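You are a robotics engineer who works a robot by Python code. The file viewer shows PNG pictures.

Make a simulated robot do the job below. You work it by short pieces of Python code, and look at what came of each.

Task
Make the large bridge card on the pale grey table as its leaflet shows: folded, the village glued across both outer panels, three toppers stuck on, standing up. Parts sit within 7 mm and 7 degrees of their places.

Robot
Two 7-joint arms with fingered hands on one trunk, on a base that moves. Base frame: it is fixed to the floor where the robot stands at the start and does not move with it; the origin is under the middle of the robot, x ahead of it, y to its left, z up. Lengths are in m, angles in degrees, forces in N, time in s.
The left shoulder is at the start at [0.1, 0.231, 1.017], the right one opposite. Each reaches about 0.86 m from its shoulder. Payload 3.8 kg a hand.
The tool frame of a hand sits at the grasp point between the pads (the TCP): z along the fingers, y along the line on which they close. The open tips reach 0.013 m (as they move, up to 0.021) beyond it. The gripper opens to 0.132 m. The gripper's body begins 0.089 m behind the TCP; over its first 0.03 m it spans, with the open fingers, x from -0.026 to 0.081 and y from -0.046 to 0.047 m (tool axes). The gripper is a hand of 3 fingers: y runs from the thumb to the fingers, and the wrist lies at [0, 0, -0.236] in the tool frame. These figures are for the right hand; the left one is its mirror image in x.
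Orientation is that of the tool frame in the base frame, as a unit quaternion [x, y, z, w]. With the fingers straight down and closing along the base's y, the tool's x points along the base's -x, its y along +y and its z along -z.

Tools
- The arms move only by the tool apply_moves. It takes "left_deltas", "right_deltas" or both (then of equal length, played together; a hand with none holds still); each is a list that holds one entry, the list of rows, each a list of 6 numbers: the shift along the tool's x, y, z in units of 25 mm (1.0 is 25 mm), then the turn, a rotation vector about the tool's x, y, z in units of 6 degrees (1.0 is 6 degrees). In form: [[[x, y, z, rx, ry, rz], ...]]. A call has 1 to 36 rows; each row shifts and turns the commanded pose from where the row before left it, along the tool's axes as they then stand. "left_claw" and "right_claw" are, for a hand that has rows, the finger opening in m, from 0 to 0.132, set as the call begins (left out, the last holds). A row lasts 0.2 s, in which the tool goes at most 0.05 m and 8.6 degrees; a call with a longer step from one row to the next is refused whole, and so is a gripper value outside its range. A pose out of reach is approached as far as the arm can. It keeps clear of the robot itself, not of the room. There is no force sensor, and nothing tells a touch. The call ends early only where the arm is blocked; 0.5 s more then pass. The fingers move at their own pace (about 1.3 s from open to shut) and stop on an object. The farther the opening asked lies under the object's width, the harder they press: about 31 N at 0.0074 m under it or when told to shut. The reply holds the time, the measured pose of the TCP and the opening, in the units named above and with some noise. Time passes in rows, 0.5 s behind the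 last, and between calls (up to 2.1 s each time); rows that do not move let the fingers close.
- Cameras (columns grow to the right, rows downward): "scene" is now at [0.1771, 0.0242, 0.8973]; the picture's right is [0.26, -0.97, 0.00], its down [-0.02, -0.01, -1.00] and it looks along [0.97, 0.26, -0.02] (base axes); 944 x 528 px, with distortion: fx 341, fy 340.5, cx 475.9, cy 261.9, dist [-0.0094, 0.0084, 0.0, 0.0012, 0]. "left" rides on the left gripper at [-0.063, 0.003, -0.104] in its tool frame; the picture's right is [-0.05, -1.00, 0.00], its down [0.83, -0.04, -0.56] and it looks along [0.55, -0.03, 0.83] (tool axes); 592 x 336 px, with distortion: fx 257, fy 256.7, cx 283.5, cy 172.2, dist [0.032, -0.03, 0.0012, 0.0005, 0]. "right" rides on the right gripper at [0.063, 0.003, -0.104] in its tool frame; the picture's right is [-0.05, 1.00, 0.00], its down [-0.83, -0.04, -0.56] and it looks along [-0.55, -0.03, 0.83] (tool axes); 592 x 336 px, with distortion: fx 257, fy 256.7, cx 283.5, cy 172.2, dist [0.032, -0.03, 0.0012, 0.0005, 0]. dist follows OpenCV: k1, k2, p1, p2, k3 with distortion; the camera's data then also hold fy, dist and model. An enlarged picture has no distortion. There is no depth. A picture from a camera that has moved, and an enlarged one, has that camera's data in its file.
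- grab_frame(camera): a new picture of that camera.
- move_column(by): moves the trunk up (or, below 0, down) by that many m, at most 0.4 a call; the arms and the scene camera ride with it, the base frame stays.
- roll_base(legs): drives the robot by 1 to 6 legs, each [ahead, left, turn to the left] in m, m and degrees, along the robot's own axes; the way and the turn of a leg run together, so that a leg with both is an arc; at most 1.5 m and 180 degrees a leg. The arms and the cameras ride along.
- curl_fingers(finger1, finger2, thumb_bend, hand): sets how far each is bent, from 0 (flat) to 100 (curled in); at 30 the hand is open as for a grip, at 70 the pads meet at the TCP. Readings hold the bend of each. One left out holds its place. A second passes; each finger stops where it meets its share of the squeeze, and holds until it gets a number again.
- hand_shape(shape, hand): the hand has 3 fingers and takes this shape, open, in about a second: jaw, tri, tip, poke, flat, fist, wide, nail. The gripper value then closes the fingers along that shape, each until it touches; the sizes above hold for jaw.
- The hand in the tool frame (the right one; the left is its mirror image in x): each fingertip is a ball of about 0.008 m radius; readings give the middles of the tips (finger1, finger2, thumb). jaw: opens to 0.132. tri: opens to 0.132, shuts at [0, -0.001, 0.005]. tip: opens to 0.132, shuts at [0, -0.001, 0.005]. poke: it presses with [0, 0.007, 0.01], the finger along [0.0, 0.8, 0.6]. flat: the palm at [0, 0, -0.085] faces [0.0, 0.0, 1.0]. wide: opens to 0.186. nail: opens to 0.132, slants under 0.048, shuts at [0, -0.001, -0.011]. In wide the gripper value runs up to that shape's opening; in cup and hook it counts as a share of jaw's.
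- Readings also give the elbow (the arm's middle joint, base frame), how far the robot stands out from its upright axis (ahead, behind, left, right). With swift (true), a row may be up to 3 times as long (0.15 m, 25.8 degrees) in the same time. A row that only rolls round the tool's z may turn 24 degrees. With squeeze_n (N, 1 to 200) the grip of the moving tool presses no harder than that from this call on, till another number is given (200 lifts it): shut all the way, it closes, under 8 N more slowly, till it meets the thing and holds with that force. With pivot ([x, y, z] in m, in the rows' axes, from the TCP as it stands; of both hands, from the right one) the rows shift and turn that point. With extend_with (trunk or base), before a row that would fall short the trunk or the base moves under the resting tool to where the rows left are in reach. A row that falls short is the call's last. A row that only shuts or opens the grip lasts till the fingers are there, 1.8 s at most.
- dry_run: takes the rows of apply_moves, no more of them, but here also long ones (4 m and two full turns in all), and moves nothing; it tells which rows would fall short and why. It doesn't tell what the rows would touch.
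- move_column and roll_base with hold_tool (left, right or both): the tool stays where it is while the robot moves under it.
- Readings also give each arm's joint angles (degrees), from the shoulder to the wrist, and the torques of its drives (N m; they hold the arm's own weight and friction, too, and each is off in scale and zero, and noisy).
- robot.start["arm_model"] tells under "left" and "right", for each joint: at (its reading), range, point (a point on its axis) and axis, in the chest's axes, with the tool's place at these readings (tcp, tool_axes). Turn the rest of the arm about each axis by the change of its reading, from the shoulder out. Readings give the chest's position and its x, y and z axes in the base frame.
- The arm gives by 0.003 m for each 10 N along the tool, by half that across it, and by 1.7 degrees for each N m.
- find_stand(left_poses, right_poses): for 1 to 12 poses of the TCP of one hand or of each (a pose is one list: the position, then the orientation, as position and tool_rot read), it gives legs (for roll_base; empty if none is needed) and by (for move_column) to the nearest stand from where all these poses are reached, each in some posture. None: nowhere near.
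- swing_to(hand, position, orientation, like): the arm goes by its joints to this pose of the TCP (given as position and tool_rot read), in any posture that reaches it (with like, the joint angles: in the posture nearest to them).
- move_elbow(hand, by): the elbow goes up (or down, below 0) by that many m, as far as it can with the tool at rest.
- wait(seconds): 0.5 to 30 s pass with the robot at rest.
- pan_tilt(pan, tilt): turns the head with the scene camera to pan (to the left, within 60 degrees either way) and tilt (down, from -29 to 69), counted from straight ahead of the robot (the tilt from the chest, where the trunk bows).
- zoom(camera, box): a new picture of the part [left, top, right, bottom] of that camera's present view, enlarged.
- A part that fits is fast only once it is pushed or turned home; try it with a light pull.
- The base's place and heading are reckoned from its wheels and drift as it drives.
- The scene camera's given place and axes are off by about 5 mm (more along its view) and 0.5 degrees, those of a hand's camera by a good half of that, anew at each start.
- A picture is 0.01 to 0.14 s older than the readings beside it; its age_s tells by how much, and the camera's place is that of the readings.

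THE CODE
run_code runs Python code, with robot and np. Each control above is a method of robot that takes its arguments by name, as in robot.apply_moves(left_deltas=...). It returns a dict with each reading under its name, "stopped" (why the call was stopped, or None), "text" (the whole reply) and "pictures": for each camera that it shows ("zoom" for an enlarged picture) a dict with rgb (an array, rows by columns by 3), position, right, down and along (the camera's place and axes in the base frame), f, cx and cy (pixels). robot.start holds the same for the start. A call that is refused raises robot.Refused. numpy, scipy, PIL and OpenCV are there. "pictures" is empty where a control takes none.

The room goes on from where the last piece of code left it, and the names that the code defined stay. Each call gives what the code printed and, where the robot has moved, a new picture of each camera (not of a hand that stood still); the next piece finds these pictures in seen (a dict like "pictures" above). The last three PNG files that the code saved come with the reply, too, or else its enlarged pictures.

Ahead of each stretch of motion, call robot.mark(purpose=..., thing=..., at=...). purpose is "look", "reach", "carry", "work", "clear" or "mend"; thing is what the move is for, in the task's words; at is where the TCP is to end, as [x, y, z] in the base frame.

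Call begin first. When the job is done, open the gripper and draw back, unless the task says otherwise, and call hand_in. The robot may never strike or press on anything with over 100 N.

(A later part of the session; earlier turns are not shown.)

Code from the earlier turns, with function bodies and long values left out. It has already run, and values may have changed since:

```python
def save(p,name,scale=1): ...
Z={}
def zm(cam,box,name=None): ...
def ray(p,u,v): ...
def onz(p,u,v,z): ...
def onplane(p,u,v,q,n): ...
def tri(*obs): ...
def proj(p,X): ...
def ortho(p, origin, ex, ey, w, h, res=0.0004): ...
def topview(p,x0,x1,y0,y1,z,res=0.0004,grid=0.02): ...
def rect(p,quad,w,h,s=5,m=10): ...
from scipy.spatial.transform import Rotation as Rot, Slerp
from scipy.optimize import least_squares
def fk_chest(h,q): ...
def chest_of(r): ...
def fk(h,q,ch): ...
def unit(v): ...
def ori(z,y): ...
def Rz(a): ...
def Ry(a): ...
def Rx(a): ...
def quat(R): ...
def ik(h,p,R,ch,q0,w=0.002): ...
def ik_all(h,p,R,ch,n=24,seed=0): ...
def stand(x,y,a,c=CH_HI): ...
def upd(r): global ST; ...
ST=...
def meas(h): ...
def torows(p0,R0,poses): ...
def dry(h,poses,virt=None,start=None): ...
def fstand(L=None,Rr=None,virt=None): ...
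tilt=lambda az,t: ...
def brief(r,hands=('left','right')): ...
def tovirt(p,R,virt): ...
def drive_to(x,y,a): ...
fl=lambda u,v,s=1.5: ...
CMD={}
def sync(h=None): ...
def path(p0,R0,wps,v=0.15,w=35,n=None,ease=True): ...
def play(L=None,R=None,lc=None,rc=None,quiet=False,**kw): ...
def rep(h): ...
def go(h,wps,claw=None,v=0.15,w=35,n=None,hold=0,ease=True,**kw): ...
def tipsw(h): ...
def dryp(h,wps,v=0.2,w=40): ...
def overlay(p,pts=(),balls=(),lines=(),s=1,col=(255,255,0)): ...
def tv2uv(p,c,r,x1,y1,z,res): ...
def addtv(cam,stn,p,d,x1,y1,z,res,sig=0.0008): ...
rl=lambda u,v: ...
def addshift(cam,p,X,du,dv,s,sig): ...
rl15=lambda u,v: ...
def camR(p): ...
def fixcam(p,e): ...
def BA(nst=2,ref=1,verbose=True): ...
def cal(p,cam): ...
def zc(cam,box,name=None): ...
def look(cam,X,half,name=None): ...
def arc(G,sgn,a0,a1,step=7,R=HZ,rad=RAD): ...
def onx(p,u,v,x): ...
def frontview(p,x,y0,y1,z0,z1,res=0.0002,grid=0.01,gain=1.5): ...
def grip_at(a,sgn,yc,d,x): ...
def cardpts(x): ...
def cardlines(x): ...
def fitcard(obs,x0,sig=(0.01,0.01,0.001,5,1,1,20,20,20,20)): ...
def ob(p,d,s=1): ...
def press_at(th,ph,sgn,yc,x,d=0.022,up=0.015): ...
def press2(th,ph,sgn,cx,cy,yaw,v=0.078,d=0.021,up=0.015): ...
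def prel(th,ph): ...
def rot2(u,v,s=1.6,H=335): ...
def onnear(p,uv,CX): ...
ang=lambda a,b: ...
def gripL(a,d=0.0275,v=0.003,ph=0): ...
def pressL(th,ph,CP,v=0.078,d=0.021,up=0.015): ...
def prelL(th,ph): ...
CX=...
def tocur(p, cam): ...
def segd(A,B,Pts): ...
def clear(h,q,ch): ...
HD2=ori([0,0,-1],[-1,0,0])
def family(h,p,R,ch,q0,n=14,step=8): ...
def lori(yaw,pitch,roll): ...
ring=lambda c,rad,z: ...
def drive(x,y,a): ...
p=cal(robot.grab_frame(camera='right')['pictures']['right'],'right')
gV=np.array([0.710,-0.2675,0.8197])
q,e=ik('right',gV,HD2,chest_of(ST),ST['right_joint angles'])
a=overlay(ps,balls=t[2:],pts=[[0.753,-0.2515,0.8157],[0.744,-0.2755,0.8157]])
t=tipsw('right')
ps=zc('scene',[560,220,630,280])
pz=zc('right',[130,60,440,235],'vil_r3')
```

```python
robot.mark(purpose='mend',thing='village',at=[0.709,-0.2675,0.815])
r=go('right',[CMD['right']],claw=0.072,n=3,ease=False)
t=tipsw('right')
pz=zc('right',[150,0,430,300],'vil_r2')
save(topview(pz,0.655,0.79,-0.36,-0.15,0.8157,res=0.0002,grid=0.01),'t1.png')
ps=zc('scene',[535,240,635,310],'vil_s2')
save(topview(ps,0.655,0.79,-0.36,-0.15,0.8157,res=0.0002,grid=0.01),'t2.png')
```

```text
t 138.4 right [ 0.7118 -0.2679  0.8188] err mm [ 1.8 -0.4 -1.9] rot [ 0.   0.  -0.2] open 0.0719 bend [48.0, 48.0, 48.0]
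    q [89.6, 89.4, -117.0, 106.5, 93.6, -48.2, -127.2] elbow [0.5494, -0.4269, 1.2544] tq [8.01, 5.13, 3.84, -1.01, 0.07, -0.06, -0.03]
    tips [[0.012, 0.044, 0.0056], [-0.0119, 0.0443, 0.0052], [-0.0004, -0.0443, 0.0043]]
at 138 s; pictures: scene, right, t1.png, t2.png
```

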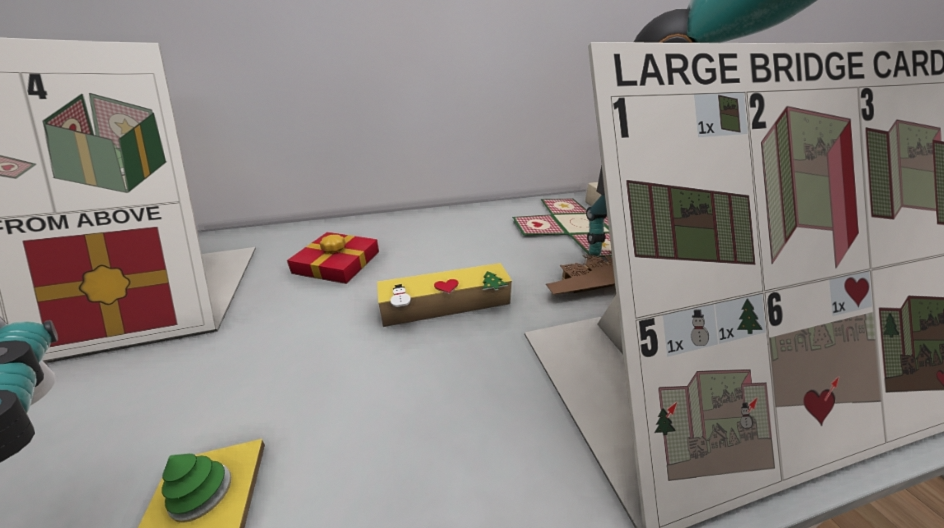

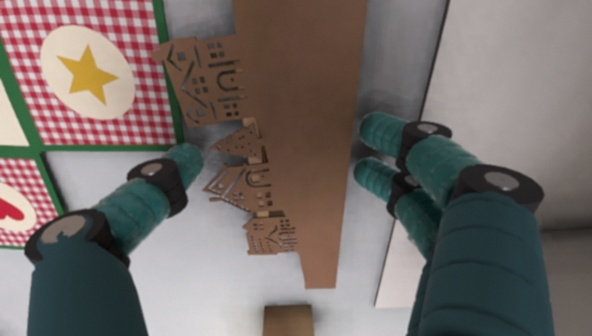

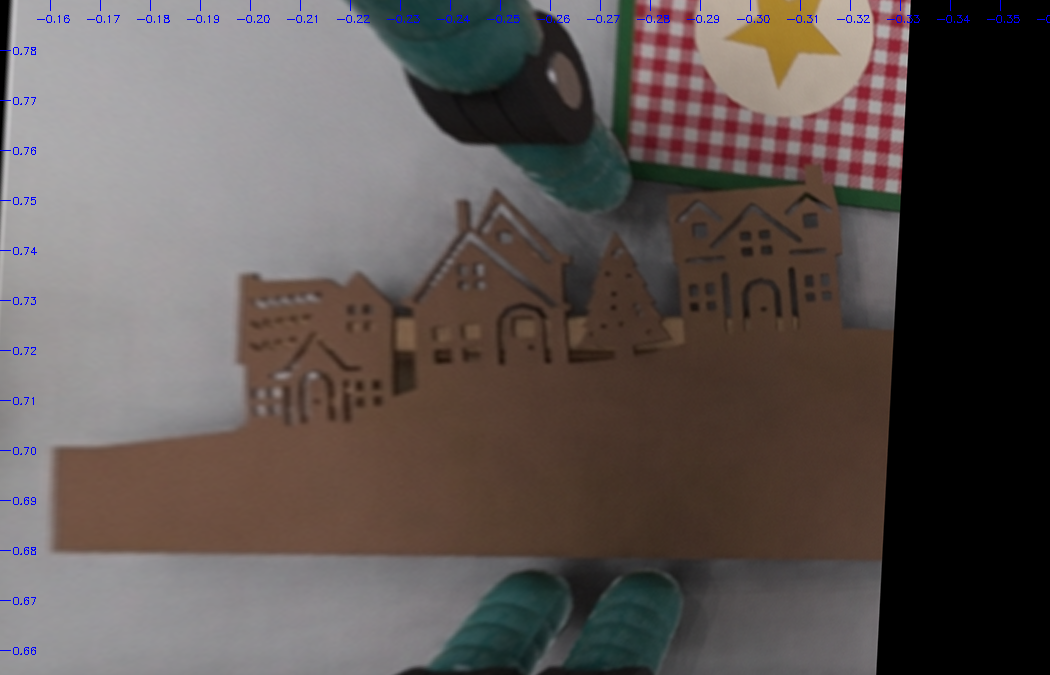

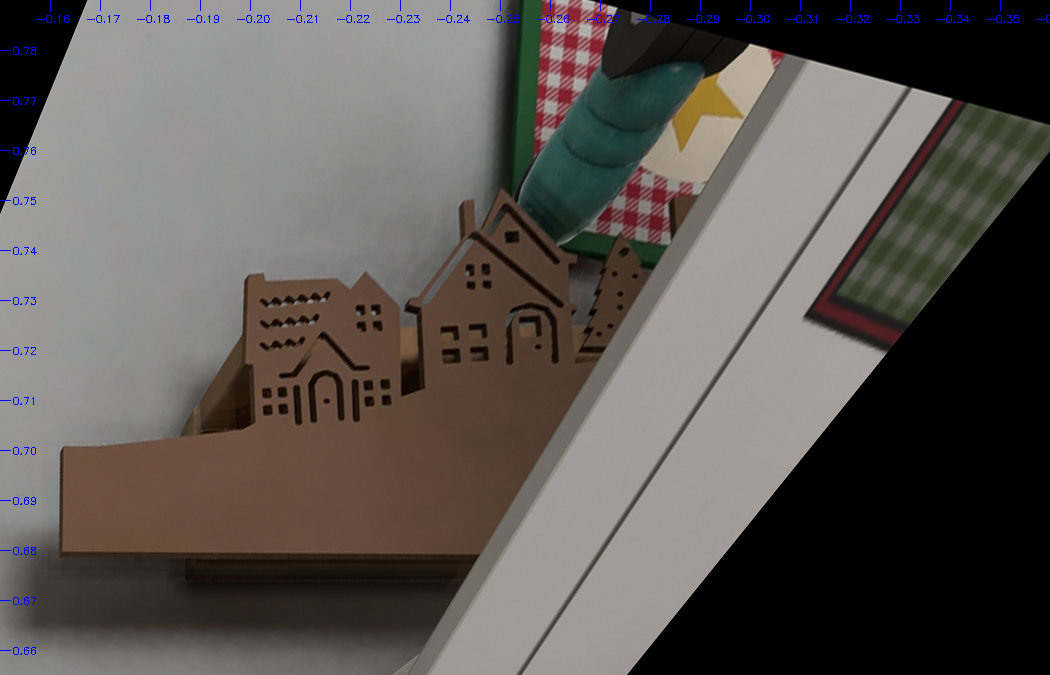

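```python
c=CMD['right'][0]+np.array([-0.002,0.0025,-0.0048])
r=go('right',[(c,HD2)],claw=0.068,n=3,ease=False)
r=go('right',[CMD['right']],claw=0.0,n=2,ease=False,squeeze_n=4)
t=tipsw('right');print(t)
ps=zc('scene',[535,235,635,305])
save(overlay(ps,balls=t[2:]),'t2.png')
pz=zc('right',[130,60,440,235],'vil_r3')
save(overlay(pz,balls=t,s=2),'t1.png')
```

```text
t 139.4 right [ 0.7088 -0.2648  0.8151] err mm [ 0.8  0.2 -0.8] rot [-0.2  0.  -0.2] open 0.0679 bend [50.0, 49.0, 49.0]
    q [89.0, 88.7, -117.1, 106.7, 92.8, -47.5, -126.1] elbow [0.5553, -0.4246, 1.2485] tq [8.02, 5.45, 3.53, -1.09, 0.07, 0.0, 0.0]
    tips [[0.0123, 0.0419, 0.0045], [-0.0118, 0.0417, 0.0043], [0.0003, -0.0427, 0.0036]]
t 140.7 right [ 0.7089 -0.2648  0.8151] err mm [ 0.9  0.2 -0.8] rot [ 0.   0.  -0.2] open 0.039 bend [58.0, 58.0, 58.0]
    q [89.0, 88.7, -117.1, 106.7, 92.8, -47.5, -126.1] elbow [0.5583, -0.424, 1.2519] tq [8.07, 5.49, 3.92, -1.15, 0.14, -0.02, -0.02]
    tips [[0.0122, 0.0281, 0.005], [-0.0124, 0.0282, 0.0054], [0.0005, -0.0299, 0.0047]]
[[ 0.6807 -0.2769  0.8101]
 [ 0.6808 -0.2523  0.8097]
 [ 0.7388 -0.2654  0.8104]]
at 141 s; pictures: scene, right, t2.png, t1.png
```

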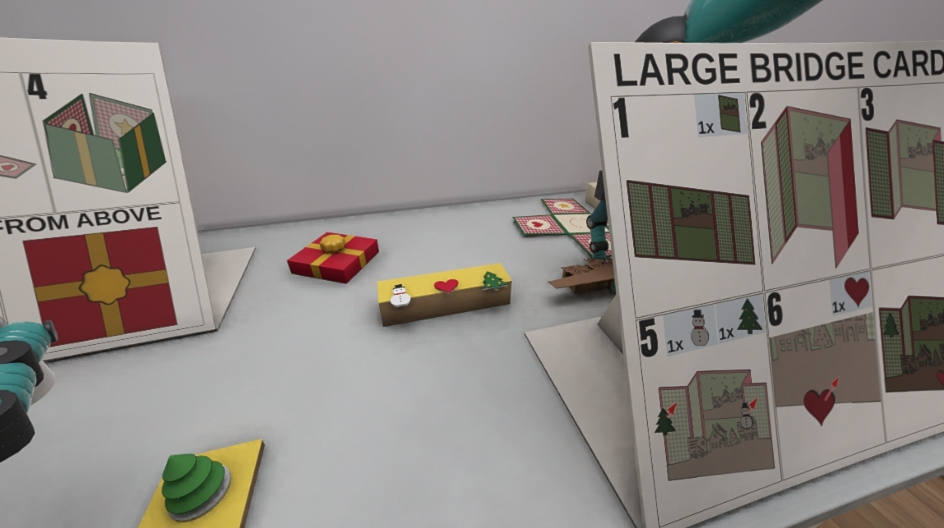

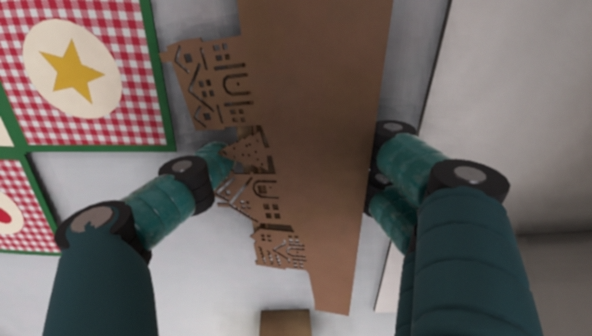

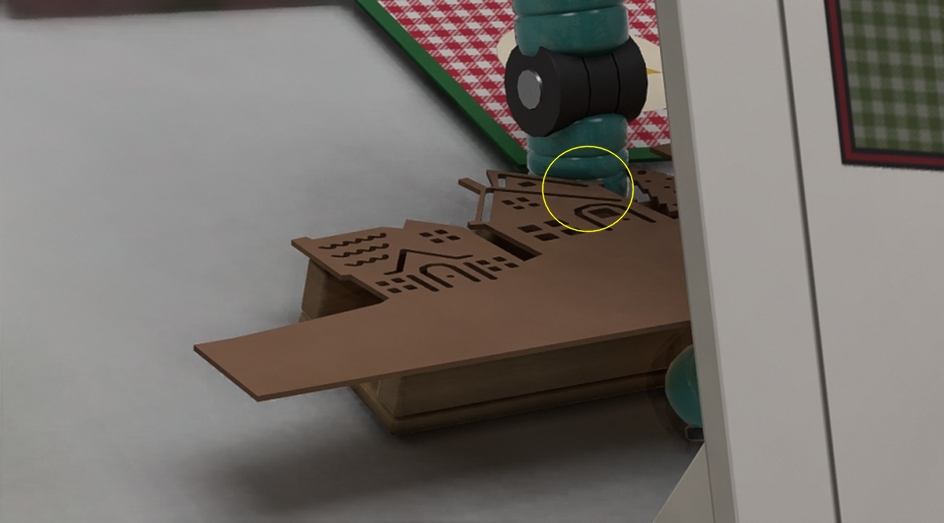

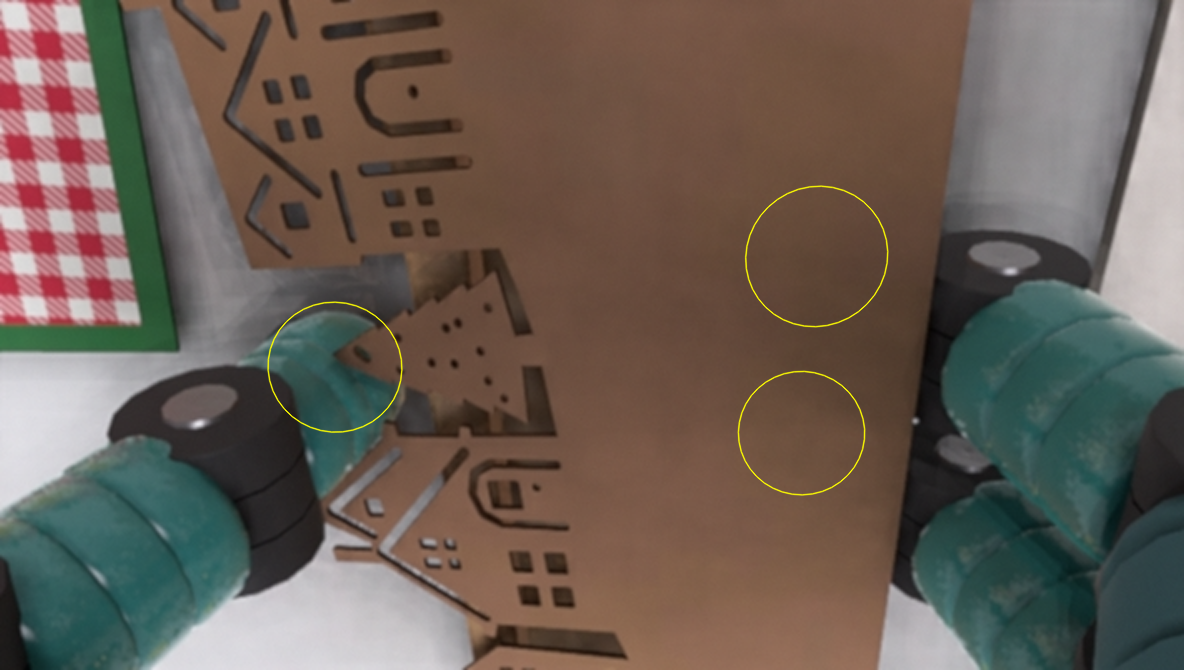

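```python
VM=dict(BL=(0,0),TL=(0.021,0),H1=(0.0558,-0.0368),PK=(0.0737,-0.0872),TT=(0.0648,-0.1113),CH=(0.078,-0.148),BR=(0,-0.1778),TR=(0.044,-0.1778),H3=(0.0722,-0.1212))
def fitrigid(M,obs,x0,sig=(0.02,0.02,0.02,30,30,30),verbose=True):
    def f(x):
        R=Rz(x[3])@Ry(x[4])@Rx(x[5]);res=[]
        for p,k,u,v in obs:
            o,d=ray(p,u,v);w=x[:3]+R@np.r_[M[k],0][:3]-o;res+=list((w-d*(w@d))/0.0003)
        return np.r_[res,(x-np.array(x0))/np.array(sig)]
    s=least_squares(f,np.array(x0,float),x_scale=sig)
    if verbose: print('pose',s.x.round(4),'res mm',(np.linalg.norm(s.fun[:3*len(obs)].reshape(-1,3),axis=1)*0.3).round(1))
    return s.x,Rz(s.x[3])@Ry(s.x[4])@Rx(s.x[5])
Rr=cal(seen['right'],'right')
x,Rv_=fitrigid(VM,ob(ps,dict(BL=(258,398),TL=(194,346),PK=(488,171),H1=(291,239)))+ob(Rr,dict(BL=(349,316),TL=(314,309)))+ob(pz,dict(PK=(330,512),TT=(335,355),H3=(252,268)),2),[0.68,-0.165,0.82,0,10,0])
pm,Rm=meas('right')
for k,v in dict(f1=(0,-0.114),f2=(0,-0.09),notch=(0.061,-0.1),**VM).items():
    w=x[:3]+Rv_@np.r_[v,0];print(k,w,'tool',(w-pm)@Rm)
for uv in [(395,417),(378,378),(690,358),(307,262)]: print(onz(ps,*uv,0.8147),onz(ps,*uv,0.804))
for nm,uv,xx in [('f1 dist',(1003,257),0.0225),('thumb dist',(200,404),0.011)]:
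    w=onplane(pz,(uv[0]+.5)/2-.5,(uv[1]+.5)/2-.5,pm+Rm[:,0]*xx,Rm[:,0]);print(nm,(w-pm)@Rm)
for nm,uv,xx in [('f1 mid',(466,174),0.024),('thumb mid',(92,217),0.0125)]:
    w=onplane(Rr,*uv,pm+Rm[:,0]*xx,Rm[:,0]);print(nm,(w-pm)@Rm)
```

```text
pose [ 0.6722 -0.1598  0.8304  0.076  13.8717 -1.2268] res mm [0.9 0.5 0.5 0.5 0.4 1.1 2.1 0.5 0.9]
f1 [ 0.6729 -0.2738  0.8328] tool [ 0.0091  0.0359 -0.0177]
f2 [ 0.6728 -0.2498  0.8323] tool [-0.0149  0.0362 -0.0172]
notch [ 0.7321 -0.2597  0.8179] tool [-0.0052 -0.0232 -0.0028]
BL [ 0.6722 -0.1598  0.8304] tool [-0.1049  0.0371 -0.0153]
TL [ 0.6926 -0.1598  0.8254] tool [-0.105   0.0168 -0.0103]
H1 [ 0.7266 -0.1965  0.8178] tool [-0.0684 -0.0174 -0.0027]
PK [ 0.7443 -0.2469  0.8146] tool [-0.0181 -0.0353  0.0005]
TT [ 0.7358 -0.271   0.8172] tool [ 0.0061 -0.027  -0.0021]
CH [ 0.7489 -0.3077  0.8148] tool [ 0.0427 -0.0402  0.0003]
BR [ 0.6734 -0.3376  0.8341] tool [ 0.0729  0.0352 -0.019 ]
TR [ 0.7161 -0.3375  0.8236] tool [ 0.0727 -0.0075 -0.0085]
H3 [ 0.7431 -0.2809  0.8156] tool [ 0.0159 -0.0343 -0.0005]
[ 0.6793 -0.1907  0.8147] [ 0.6917 -0.1996  0.804 ]
[ 0.6896 -0.1934  0.8147] [ 0.7025 -0.2024  0.804 ]
[ 0.681  -0.2465  0.8147] [ 0.6934 -0.2578  0.804 ]
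[ 0.7242 -0.1987  0.8147] [ 0.7385 -0.208   0.804 ]
f1 dist [ 0.0225  0.0388 -0.0203]
thumb dist [ 0.011  -0.0356 -0.0207]
f1 mid [ 0.024   0.0442 -0.0516]
thumb mid [ 0.0125 -0.0506 -0.0487]
at 141 s; pictures: none, as the robot has not moved
```

```python
robot.mark(purpose='carry',thing='village',at=[0.709,-0.265,0.85])
c=CMD['right'][0]
r=play(R=[(c+[0,0,dz],HD2) for dz in (0.002,0.006,0.012,0.019,0.026,0.03)])
ps=zc('scene',[525,215,640,310])
save(overlay(ps),'t2.png')
```

```text
t 142.4 right [ 0.7098 -0.2638  0.8454] err mm [ 1.8  1.2 -0.5] rot [ 0.   0.  -0.2] open 0.0201 bend [64.0, 64.0, 64.0]
    q [91.9, 92.0, -115.3, 109.0, 94.2, -52.1, -127.0] elbow [0.5454, -0.4336, 1.2623] tq [8.06, 4.55, 4.12, -1.42, 0.14, -0.03, -0.05]
    tips [[0.0114, 0.0176, 0.0059], [-0.0123, 0.0181, 0.0046], [-0.0004, -0.0194, 0.0047]]
at 142 s; pictures: scene, right, t2.png
```

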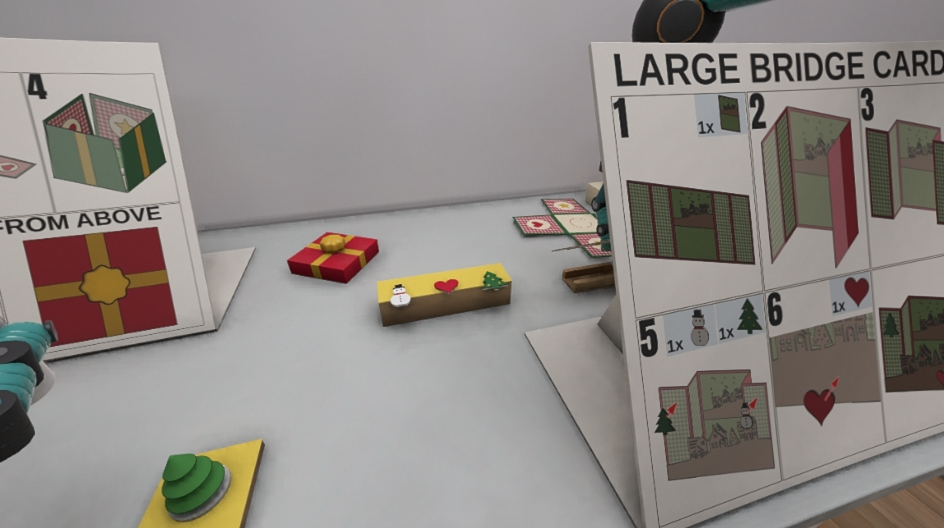

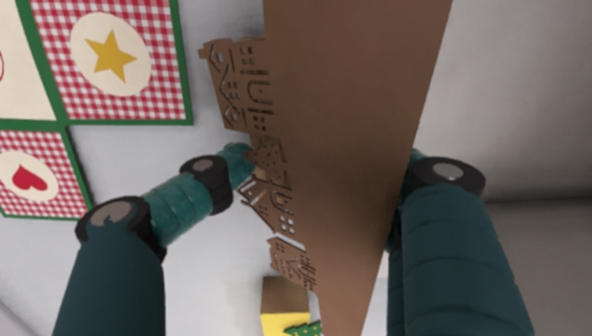

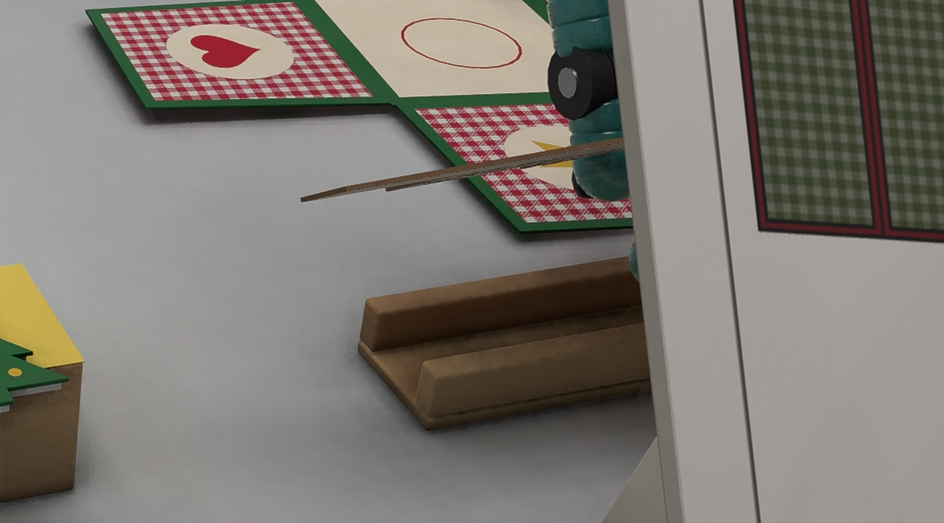

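```python
Rr=cal(seen['right'],'right')
pz=zc('right',[170,20,470,336],'vil_r4')
save(overlay(pz,s=2.4),'t1.png')
PV0=meas('right')
r=go('right',[([0.712,-0.26,0.90],HD2),([0.714,-0.17,0.96],HD2),([0.705,-0.03,0.985],HD2),([0.69,0.03,0.99],HD2)],v=0.14)
print('clear',clear('right',np.array(ST['right_joint angles']),chest_of(ST)))
```

```text
t 146.0 right [0.6906 0.0317 0.988 ] err mm [ 0.6  1.7 -2. ] rot [-0.2  0.  -0.2] open 0.0001 bend [71.0, 71.0, 70.0]
    q [112.1, 57.4, -102.0, 100.7, 109.1, -71.0, -98.3] elbow [0.6226, -0.246, 1.3124] tq [12.52, 4.78, 4.67, -2.06, 0.15, -0.03, 0.0]
    tips [[0.0116, 0.0038, 0.0044], [-0.0121, 0.0034, 0.0045], [-0.0002, -0.0047, 0.003]]
clear 0.11858089040059344
at 146 s; pictures: scene, right, t1.png
```

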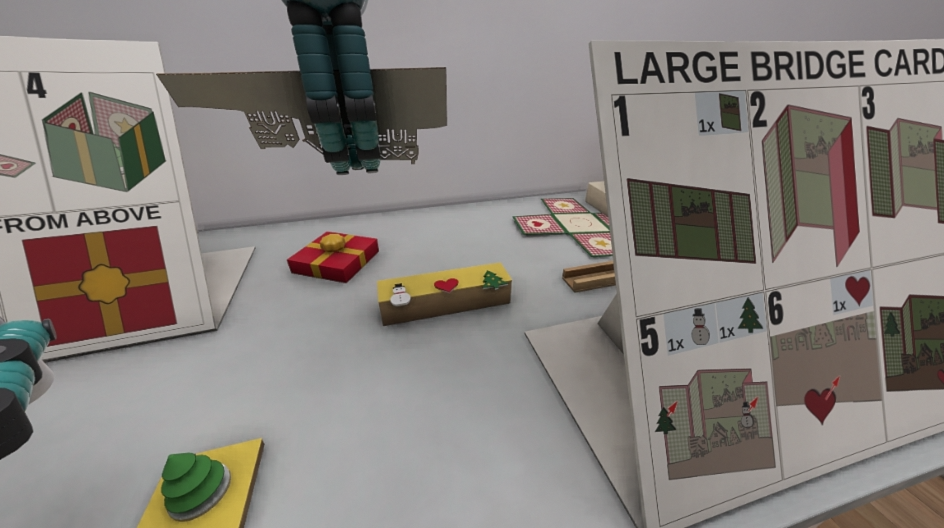

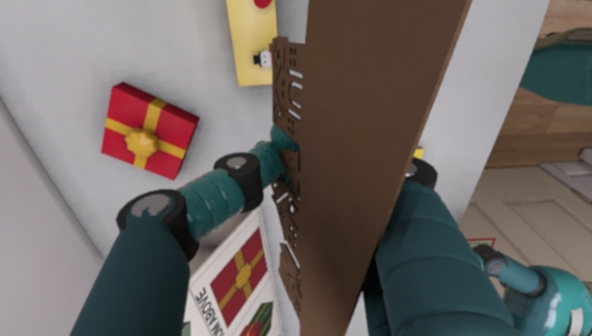

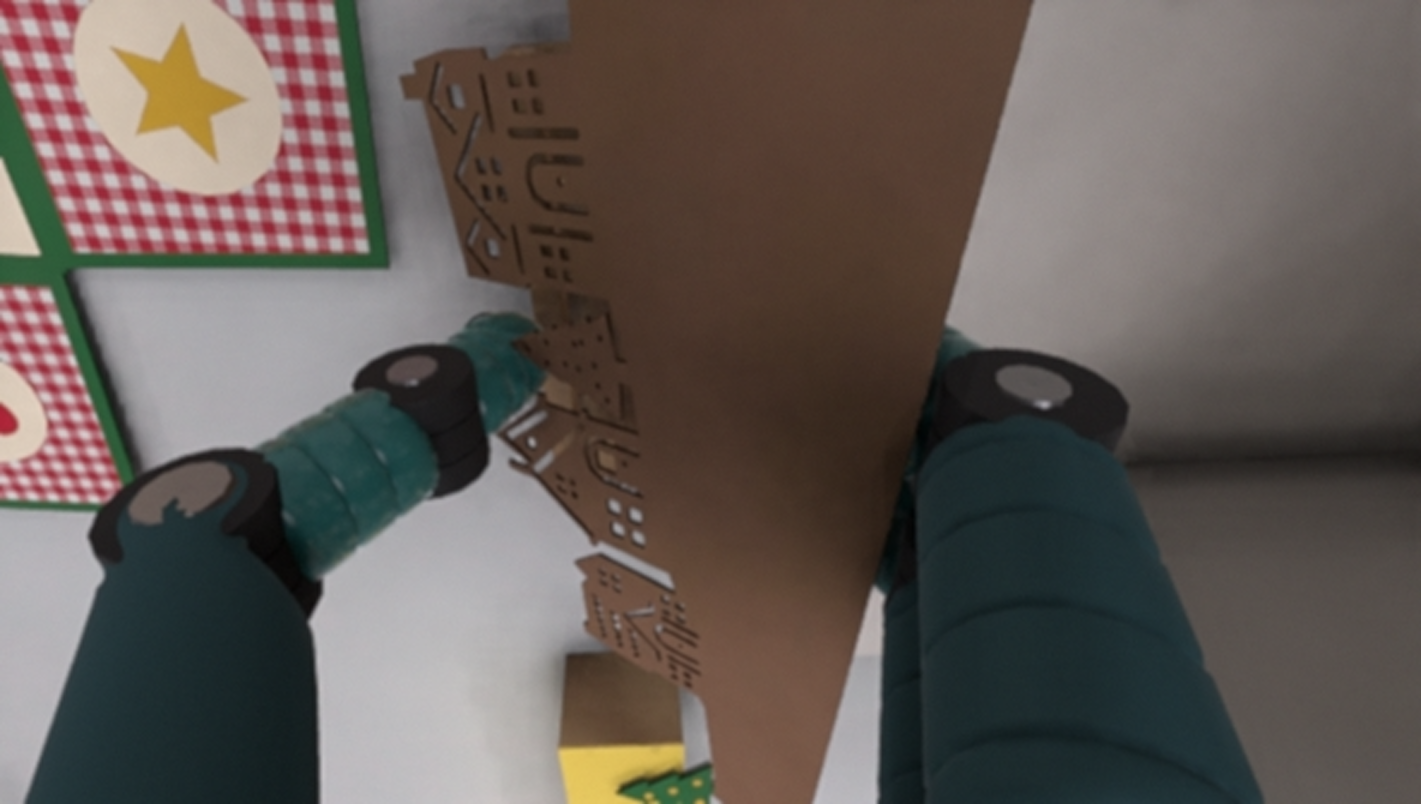

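```python
ps=zc('scene',[150,0,460,190],'vh_s');save(np.clip(overlay(ps,s=1.4)*1.4,0,255).astype(np.uint8),'t1.png')
ps2=zc('scene',[290,100,420,185],'vh_s2');save(np.clip(overlay(ps2,balls=tipsw('right'))*1.6,0,255).astype(np.uint8),'t2.png')
pz=zc('right',[210,80,390,250],'vh_r');save(np.clip(overlay(pz,s=2,balls=tipsw('right'))*1.5,0,255).astype(np.uint8),'t3.png')
Rr=cal(seen['right'],'right')
```

```text
at 146 s; pictures: t1.png, t2.png, t3.png
```

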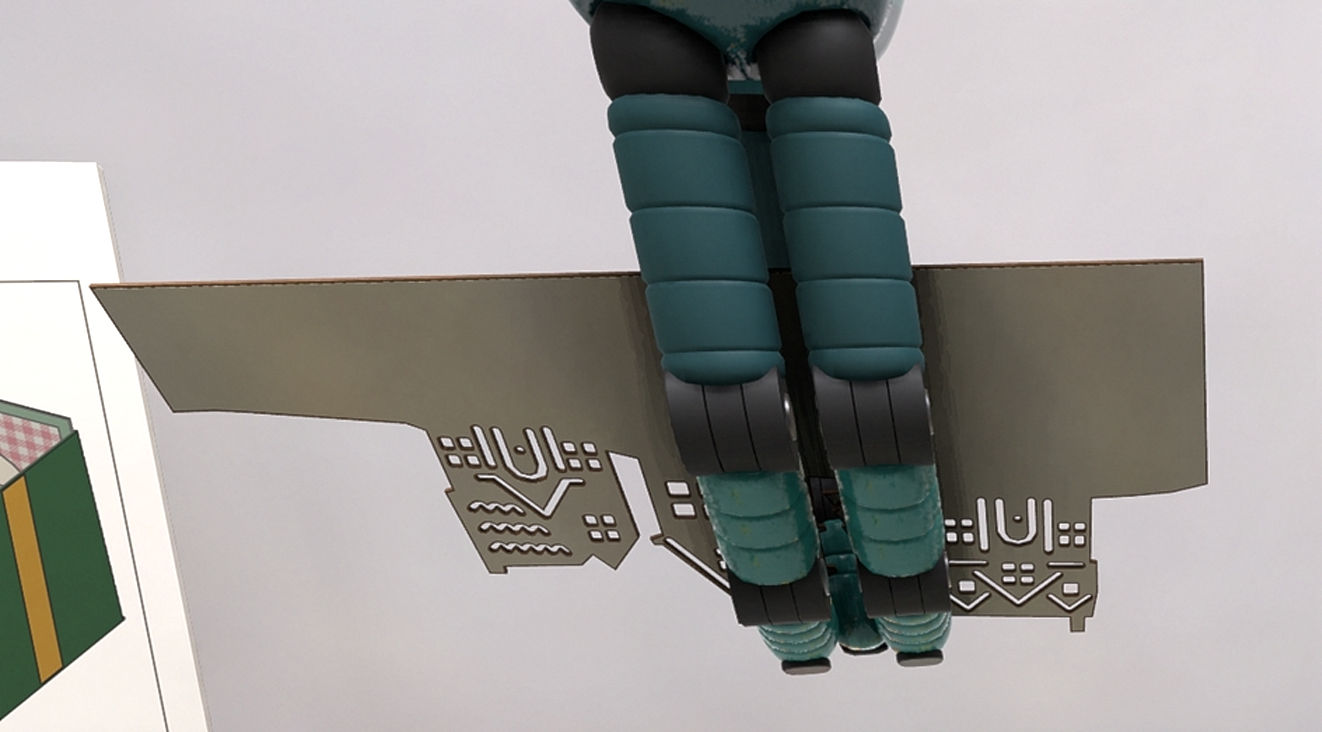

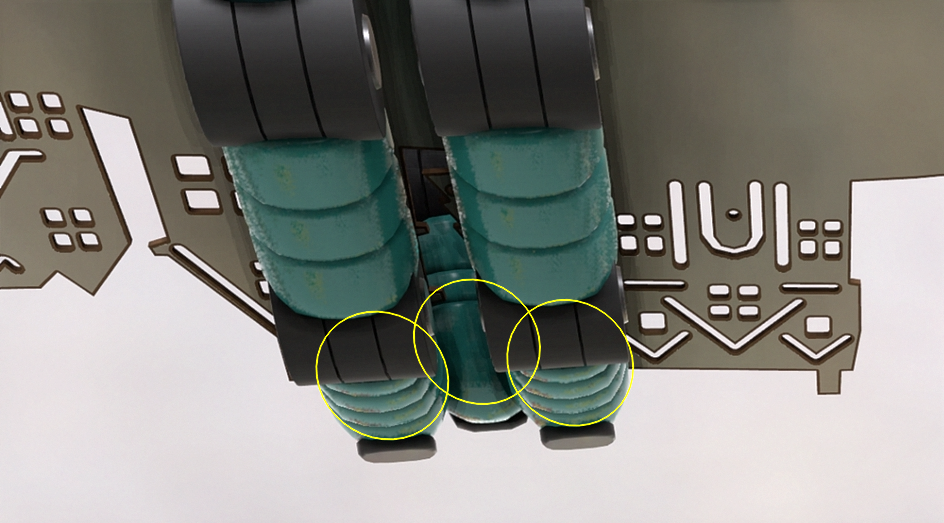

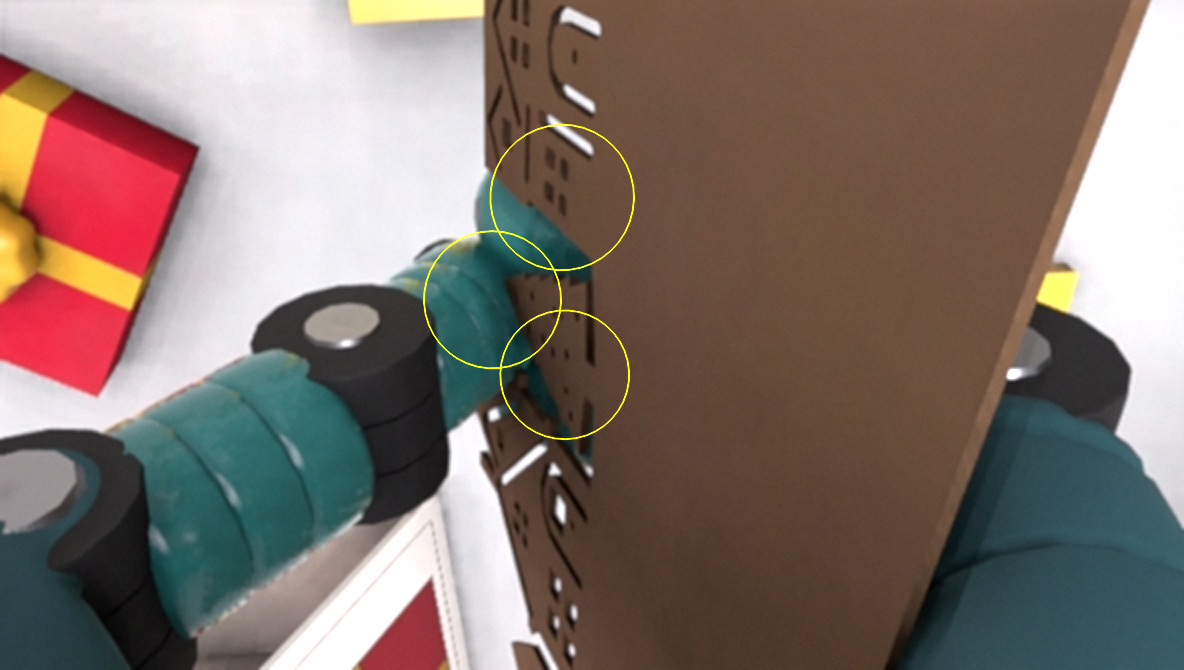

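```python
VM.update(CH2=(0.078,-0.1505),H3R=(0.0445,-0.1545))
x,Rv_=fitrigid(VM,ob(Z['vh_s'],dict(BL=(90,285),TL=(174,411),BR=(1203,259),TR=(1208,484),H1=(490,573),CH=(1071,631)),1.4),[0.665,0.135,1.05,0,60,0])
pm,Rm=meas('right')
for k,v in dict(f1=(0,-0.114),f2=(0,-0.09),notch=(0.061,-0.1),**VM).items():
    w=x[:3]+Rv_@np.r_[v,0];print(k,w,'tool',(w-pm)@Rm)
VT=(Rm.T@(x[:3]-pm),Rm.T@Rv_);print(VT)
outl=[VM[k] for k in ['BL','TL','H1','PK','TT','H3','CH','TR','BR','BL']]
save(overlay(Rr,lines=[[x[:3]+Rv_@np.array([0,-u,0]) for u in np.linspace(0.03,0.14,12)]],pts=[x[:3]+Rv_@np.r_[VM[k],0] for k in ['H1','PK','TT','H3','CH']],s=2),'t1.png')
for nm,uv,xx in [('thumb dist',(343,325),0.011),('thumb mid',(15,490),0.0125),('f1 mid',(1010,352),0.024)]:
    w=onplane(Z['vh_r'],(uv[0]+.5)/2-.5,(uv[1]+.5)/2-.5,pm+Rm[:,0]*xx,Rm[:,0]);print(nm,(w-pm)@Rm)
```

```text
pose [ 0.6761  0.1377  1.0463 -6.726  68.9794 -2.462 ] res mm [0.4 0.3 0.1 0.7 0.6 0.6]
f1 [0.6673 0.024  1.0481] tool [ 0.008   0.0233 -0.0601]
f2 [0.6691 0.0479 1.0477] tool [-0.016   0.0216 -0.0598]
notch [0.6901 0.0354 0.9909] tool [-0.0037  0.0006 -0.0029]
BL [0.6761 0.1377 1.0463] tool [-0.1057  0.015  -0.0586]
TL [0.6835 0.1368 1.0267] tool [-0.1049  0.0075 -0.039 ]
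H1 [0.6931 0.0986 0.9948] tool [-0.0669 -0.0022 -0.007 ]
PK [0.6956 0.0476 0.9789] tool [-0.016  -0.0049  0.0091]
TT [0.6905 0.024  0.9876] tool [0.0077 0.     0.0005]
CH [ 0.6924 -0.0132  0.9758] tool [ 0.0448 -0.002   0.0123]
BR [ 0.6623 -0.0396  1.0491] tool [ 0.0716  0.028  -0.0609]
TR [ 0.678  -0.0414  1.008 ] tool [ 0.0732  0.0123 -0.0198]
H3 [0.6924 0.0138 0.9808] tool [ 0.0179 -0.0019  0.0072]
CH2 [ 0.6922 -0.0156  0.9758] tool [ 0.0473 -0.0018  0.0123]
H3R [ 0.68   -0.0182  1.0072] tool [ 0.05    0.0104 -0.019 ]
(array([-0.1057,  0.015 , -0.0586]), array([[ 0.0379, -0.9973,  0.0636],
       [-0.3564, -0.073 , -0.9315],
       [ 0.9336,  0.0126, -0.3582]]))
thumb dist [ 0.011  -0.017  -0.0204]
thumb mid [ 0.0125 -0.0367 -0.0443]
f1 mid [ 0.024   0.0295 -0.049 ]
at 146 s; pictures: t1.png
```

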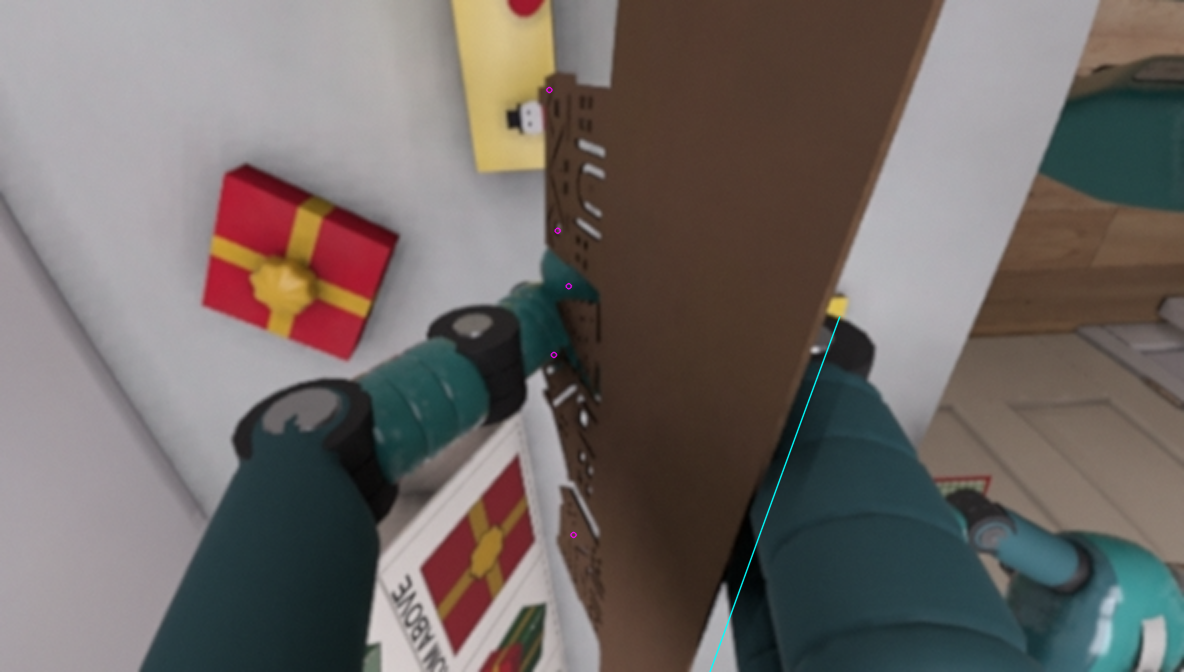

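```python
def hand_for(pV,RV,VT):
    R=RV@VT[1].T;return np.array(pV)-R@VT[0],R
pP,RP=hand_for([0.400,0.4445,0.8395],np.eye(3),VT);print(pP,RP)
def mix(Ra,Rb,t): return Slerp([0,1],Rot.from_matrix([Ra,Rb]))(t).as_matrix()
for V in [(0.0686,0.151,22),(0.02,0.17,22),(0.0,0.17,28),(0.03,0.15,30),(-0.02,0.2,18)]:
    print(V,fstand(Rr=[(pP,RP),(pP+[0,0,0.04],RP),(pP+[-0.08,0,-0.003],RP)],virt=V).replace('\n',' '))
    print('   ',dry('right',[([0.55,0.2,0.98],mix(HD2,RP,0.3)),([0.5,0.3,0.93],mix(HD2,RP,0.7)),(pP+[0,0,0.04],RP),(pP,RP),(pP+[-0.08,0,-0.003],RP)],virt=V,start=CMD['right']).split('\n')[0])
```

```text
[0.4641 0.3409 0.8392] [[ 0.0379 -0.3564  0.9336]
 [-0.9973 -0.073   0.0126]
 [ 0.0636 -0.9315 -0.3582]]
(0.0686, 0.151, 22) legs: [] by: -0.1
    right hand would fall short: row 3, 4, 5 (row 3: the arm would meet the other arm; short by 0.054 m and 15.0 degrees; another posture of the arm reaches the last pose; with extend_with the robot looks for a place from which the rows are in reach)
(0.02, 0.17, 22) legs: [] by: -0.1
    right hand would fall short: row 3, 4, 5 (row 3: the arm would meet the other arm; short by 0.028 m and 8.0 degrees; another posture of the arm reaches the last pose; with extend_with the robot looks for a place from which the rows are in reach)
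(0.0, 0.17, 28) legs: [] by: -0.1
    right hand would fall short: row 3, 4, 5 (row 3: the arm would meet the other arm; short by 0.017 m and 5.0 degrees; another posture of the arm reaches the last pose; with extend_with the robot looks for a place from which the rows are in reach)
(0.03, 0.15, 30) legs: [] by: -0.1
    right hand would fall short: row 3, 4, 5 (row 3: the arm would meet the other arm; short by 0.018 m and 5.0 degrees; another posture of the arm reaches the last pose; with extend_with the robot looks for a place from which the rows are in reach)
(-0.02, 0.2, 18) legs: [] by: -0.1
    right hand would fall short: row 3, 4, 5 (row 3: the arm would meet the other arm; short by 0.025 m and 7.0 degrees; another posture of the arm reaches the last pose; with extend_with the robot looks for a place from which the rows are in reach)
at 146 s; pictures: scene
```

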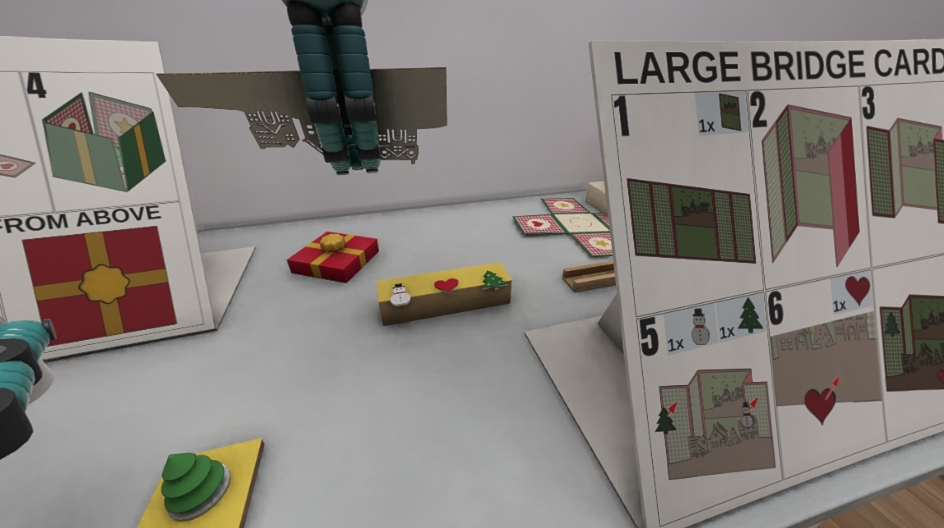

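```python
CH_HI=(np.array([-0.0159,0.0006,1.1831]),Ry(7.47))
def track(h,q,poses,ch):
    out=[]
    for p,R in poses:
        q,e=ik(h,np.array(p),R,ch,q);out.append((q,e))
    return out
for V in [(0.0686,0.151,22),(0.03,0.17,22),(0.03,0.15,30),(0.05,0.17,30)]:
    for nm,c in (('hi',CH_HI),('mid',(np.array([0.0254,0,1.121]),Ry(21.1)))):
        ch=stand(*V,c);pn,Rn,_=fk('right',ST['right_joint angles'],ch)
        ps=path(pn,Rn,[([0.5,0.3,0.93],mix(HD2,RP,0.7)),(pP+[0,0,0.04],RP),(pP,RP),(pP+[-0.08,0,-0.003],RP)],n=14,ease=False) if False else [(pn+(pP-pn)*t,mix(Rn,RP,t)) for t in np.linspace(0.1,1,10)]+[(pP+[-0.08,0,0],RP)]
        o=track('right',np.array(ST['right_joint angles']),ps,ch)
        for q,e in o[-2:]:
            pts=fk('right',q,ch)[2];loc=(pts-[V[0],V[1],0])@Rz(V[2])
            print(V,nm,q.round(0),round(e,3),'elbow',loc[3].round(2),'wrist',loc[5].round(2))
```

```text
(0.0686, 0.151, 22) hi [ 100.   -8. -123.   88.   48. -102.  -29.] 0.0 elbow [ 0.3  -0.07  1.15] wrist [0.23 0.11 0.92]
(0.0686, 0.151, 22) hi [  99.  -16. -119.   89.   51. -111.  -25.] 0.0 elbow [ 0.28 -0.04  1.13] wrist [0.16 0.14 0.92]
(0.0686, 0.151, 22) mid [ 123.   -2. -118.  103.   57. -108.  -23.] 0.0 elbow [ 0.35 -0.06  1.14] wrist [0.23 0.11 0.92]
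(0.0686, 0.151, 22) mid [ 124.  -12. -113.  102.   65. -115.  -17.] 0.0 elbow [ 0.31 -0.02  1.13] wrist [0.16 0.14 0.92]
(0.03, 0.17, 22) hi [  98.   -1. -122.   91.   42. -101.  -31.] 0.0 elbow [ 0.32 -0.11  1.15] wrist [0.26 0.08 0.92]
(0.03, 0.17, 22) hi [  96.   -8. -119.   94.   45. -111.  -27.] 0.0 elbow [ 0.3  -0.08  1.13] wrist [0.19 0.11 0.92]
(0.03, 0.17, 22) mid [ 121.    5. -119.  106.   51. -107.  -25.] 0.0 elbow [ 0.37 -0.1   1.14] wrist [0.26 0.08 0.92]
(0.03, 0.17, 22) mid [ 121.   -5. -115.  107.   60. -115.  -18.] 0.0 elbow [ 0.34 -0.05  1.13] wrist [0.19 0.11 0.92]
(0.03, 0.15, 30) hi [ 100.    1. -126.   92.   49. -100.  -25.] 0.0 elbow [ 0.33 -0.12  1.16] wrist [0.28 0.06 0.92]
(0.03, 0.15, 30) hi [  97.   -6. -120.   93.   52. -111.  -22.] 0.0 elbow [ 0.31 -0.09  1.14] wrist [0.21 0.1  0.92]
(0.03, 0.15, 30) mid [ 120.    9. -120.  108.   55. -109.  -21.] 0.0 elbow [ 0.37 -0.12  1.14] wrist [0.28 0.06 0.92]
(0.03, 0.15, 30) mid [ 121.   -2. -116.  107.   64. -115.  -14.] 0.0 elbow [ 0.35 -0.07  1.13] wrist [0.21 0.1  0.92]
(0.05, 0.17, 30) hi [ 100.    1. -126.   97.   50. -104.  -21.] 0.0 elbow [ 0.33 -0.12  1.16] wrist [0.25 0.05 0.92]
(0.05, 0.17, 30) hi [  98.   -7. -121.   98.   55. -113.  -17.] 0.0 elbow [ 0.3  -0.08  1.14] wrist [0.18 0.09 0.92]
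(0.05, 0.17, 30) mid [ 120.    8. -120.  112.   57. -112.  -17.] 0.0 elbow [ 0.37 -0.12  1.14] wrist [0.25 0.05 0.92]
(0.05, 0.17, 30) mid [ 123.   -5. -117.  111.   69. -115.   -8.] 0.0 elbow [ 0.34 -0.05  1.14] wrist [0.18 0.09 0.92]
at 146 s; pictures: none, as the robot has not moved
```

```python
robot.mark(purpose='carry',thing='village and glue bottle',at=[0.483,0.204,0.99])
r=drive(0.0,0.15,25)
r=robot.pan_tilt(pan=0,tilt=38);upd(r)
p=look('scene',[0.45,0.355,0.82],0.15,'f4')
save(overlay(p,s=1.5,lines=cardlines(CX)),'t3.png')
```

```text
base [ 0.0057  0.1444 24.8   ] None
t 148.9 left [0.3559 0.3729 0.9475] err mm [-3.2  1.8  1.9] rot [ 0.1 -0.   0. ] open 0.0249 bend [63.0, 62.0, 62.0]
    q [9.9, 37.1, -42.0, 133.5, -27.9, -35.7, 131.9] elbow [-0.1252, 0.5452, 0.9106] tq [5.5, 2.33, 2.53, 5.84, -0.48, 0.69, 0.09]
    tips [[-0.0115, 0.0203, 0.0062], [0.0118, 0.0205, 0.0048], [0.0, -0.0223, 0.0039]]
t 148.9 right [0.488  0.2    0.9883] err mm [-1.8  3.9 -1.7] rot [-0.3 -0.   0.2] open 0.0001 bend [71.0, 71.0, 70.0]
    q [112.0, 57.5, -102.0, 100.9, 109.0, -70.9, -98.3] elbow [0.4303, -0.0756, 1.312] tq [12.18, 4.53, 4.65, -2.34, 0.08, -0.05, 0.0]
    tips [[0.0116, 0.0038, 0.0044], [-0.0121, 0.0034, 0.0045], [-0.0002, -0.0047, 0.003]]
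at 150 s; pictures: scene, right, left, t3.png
```

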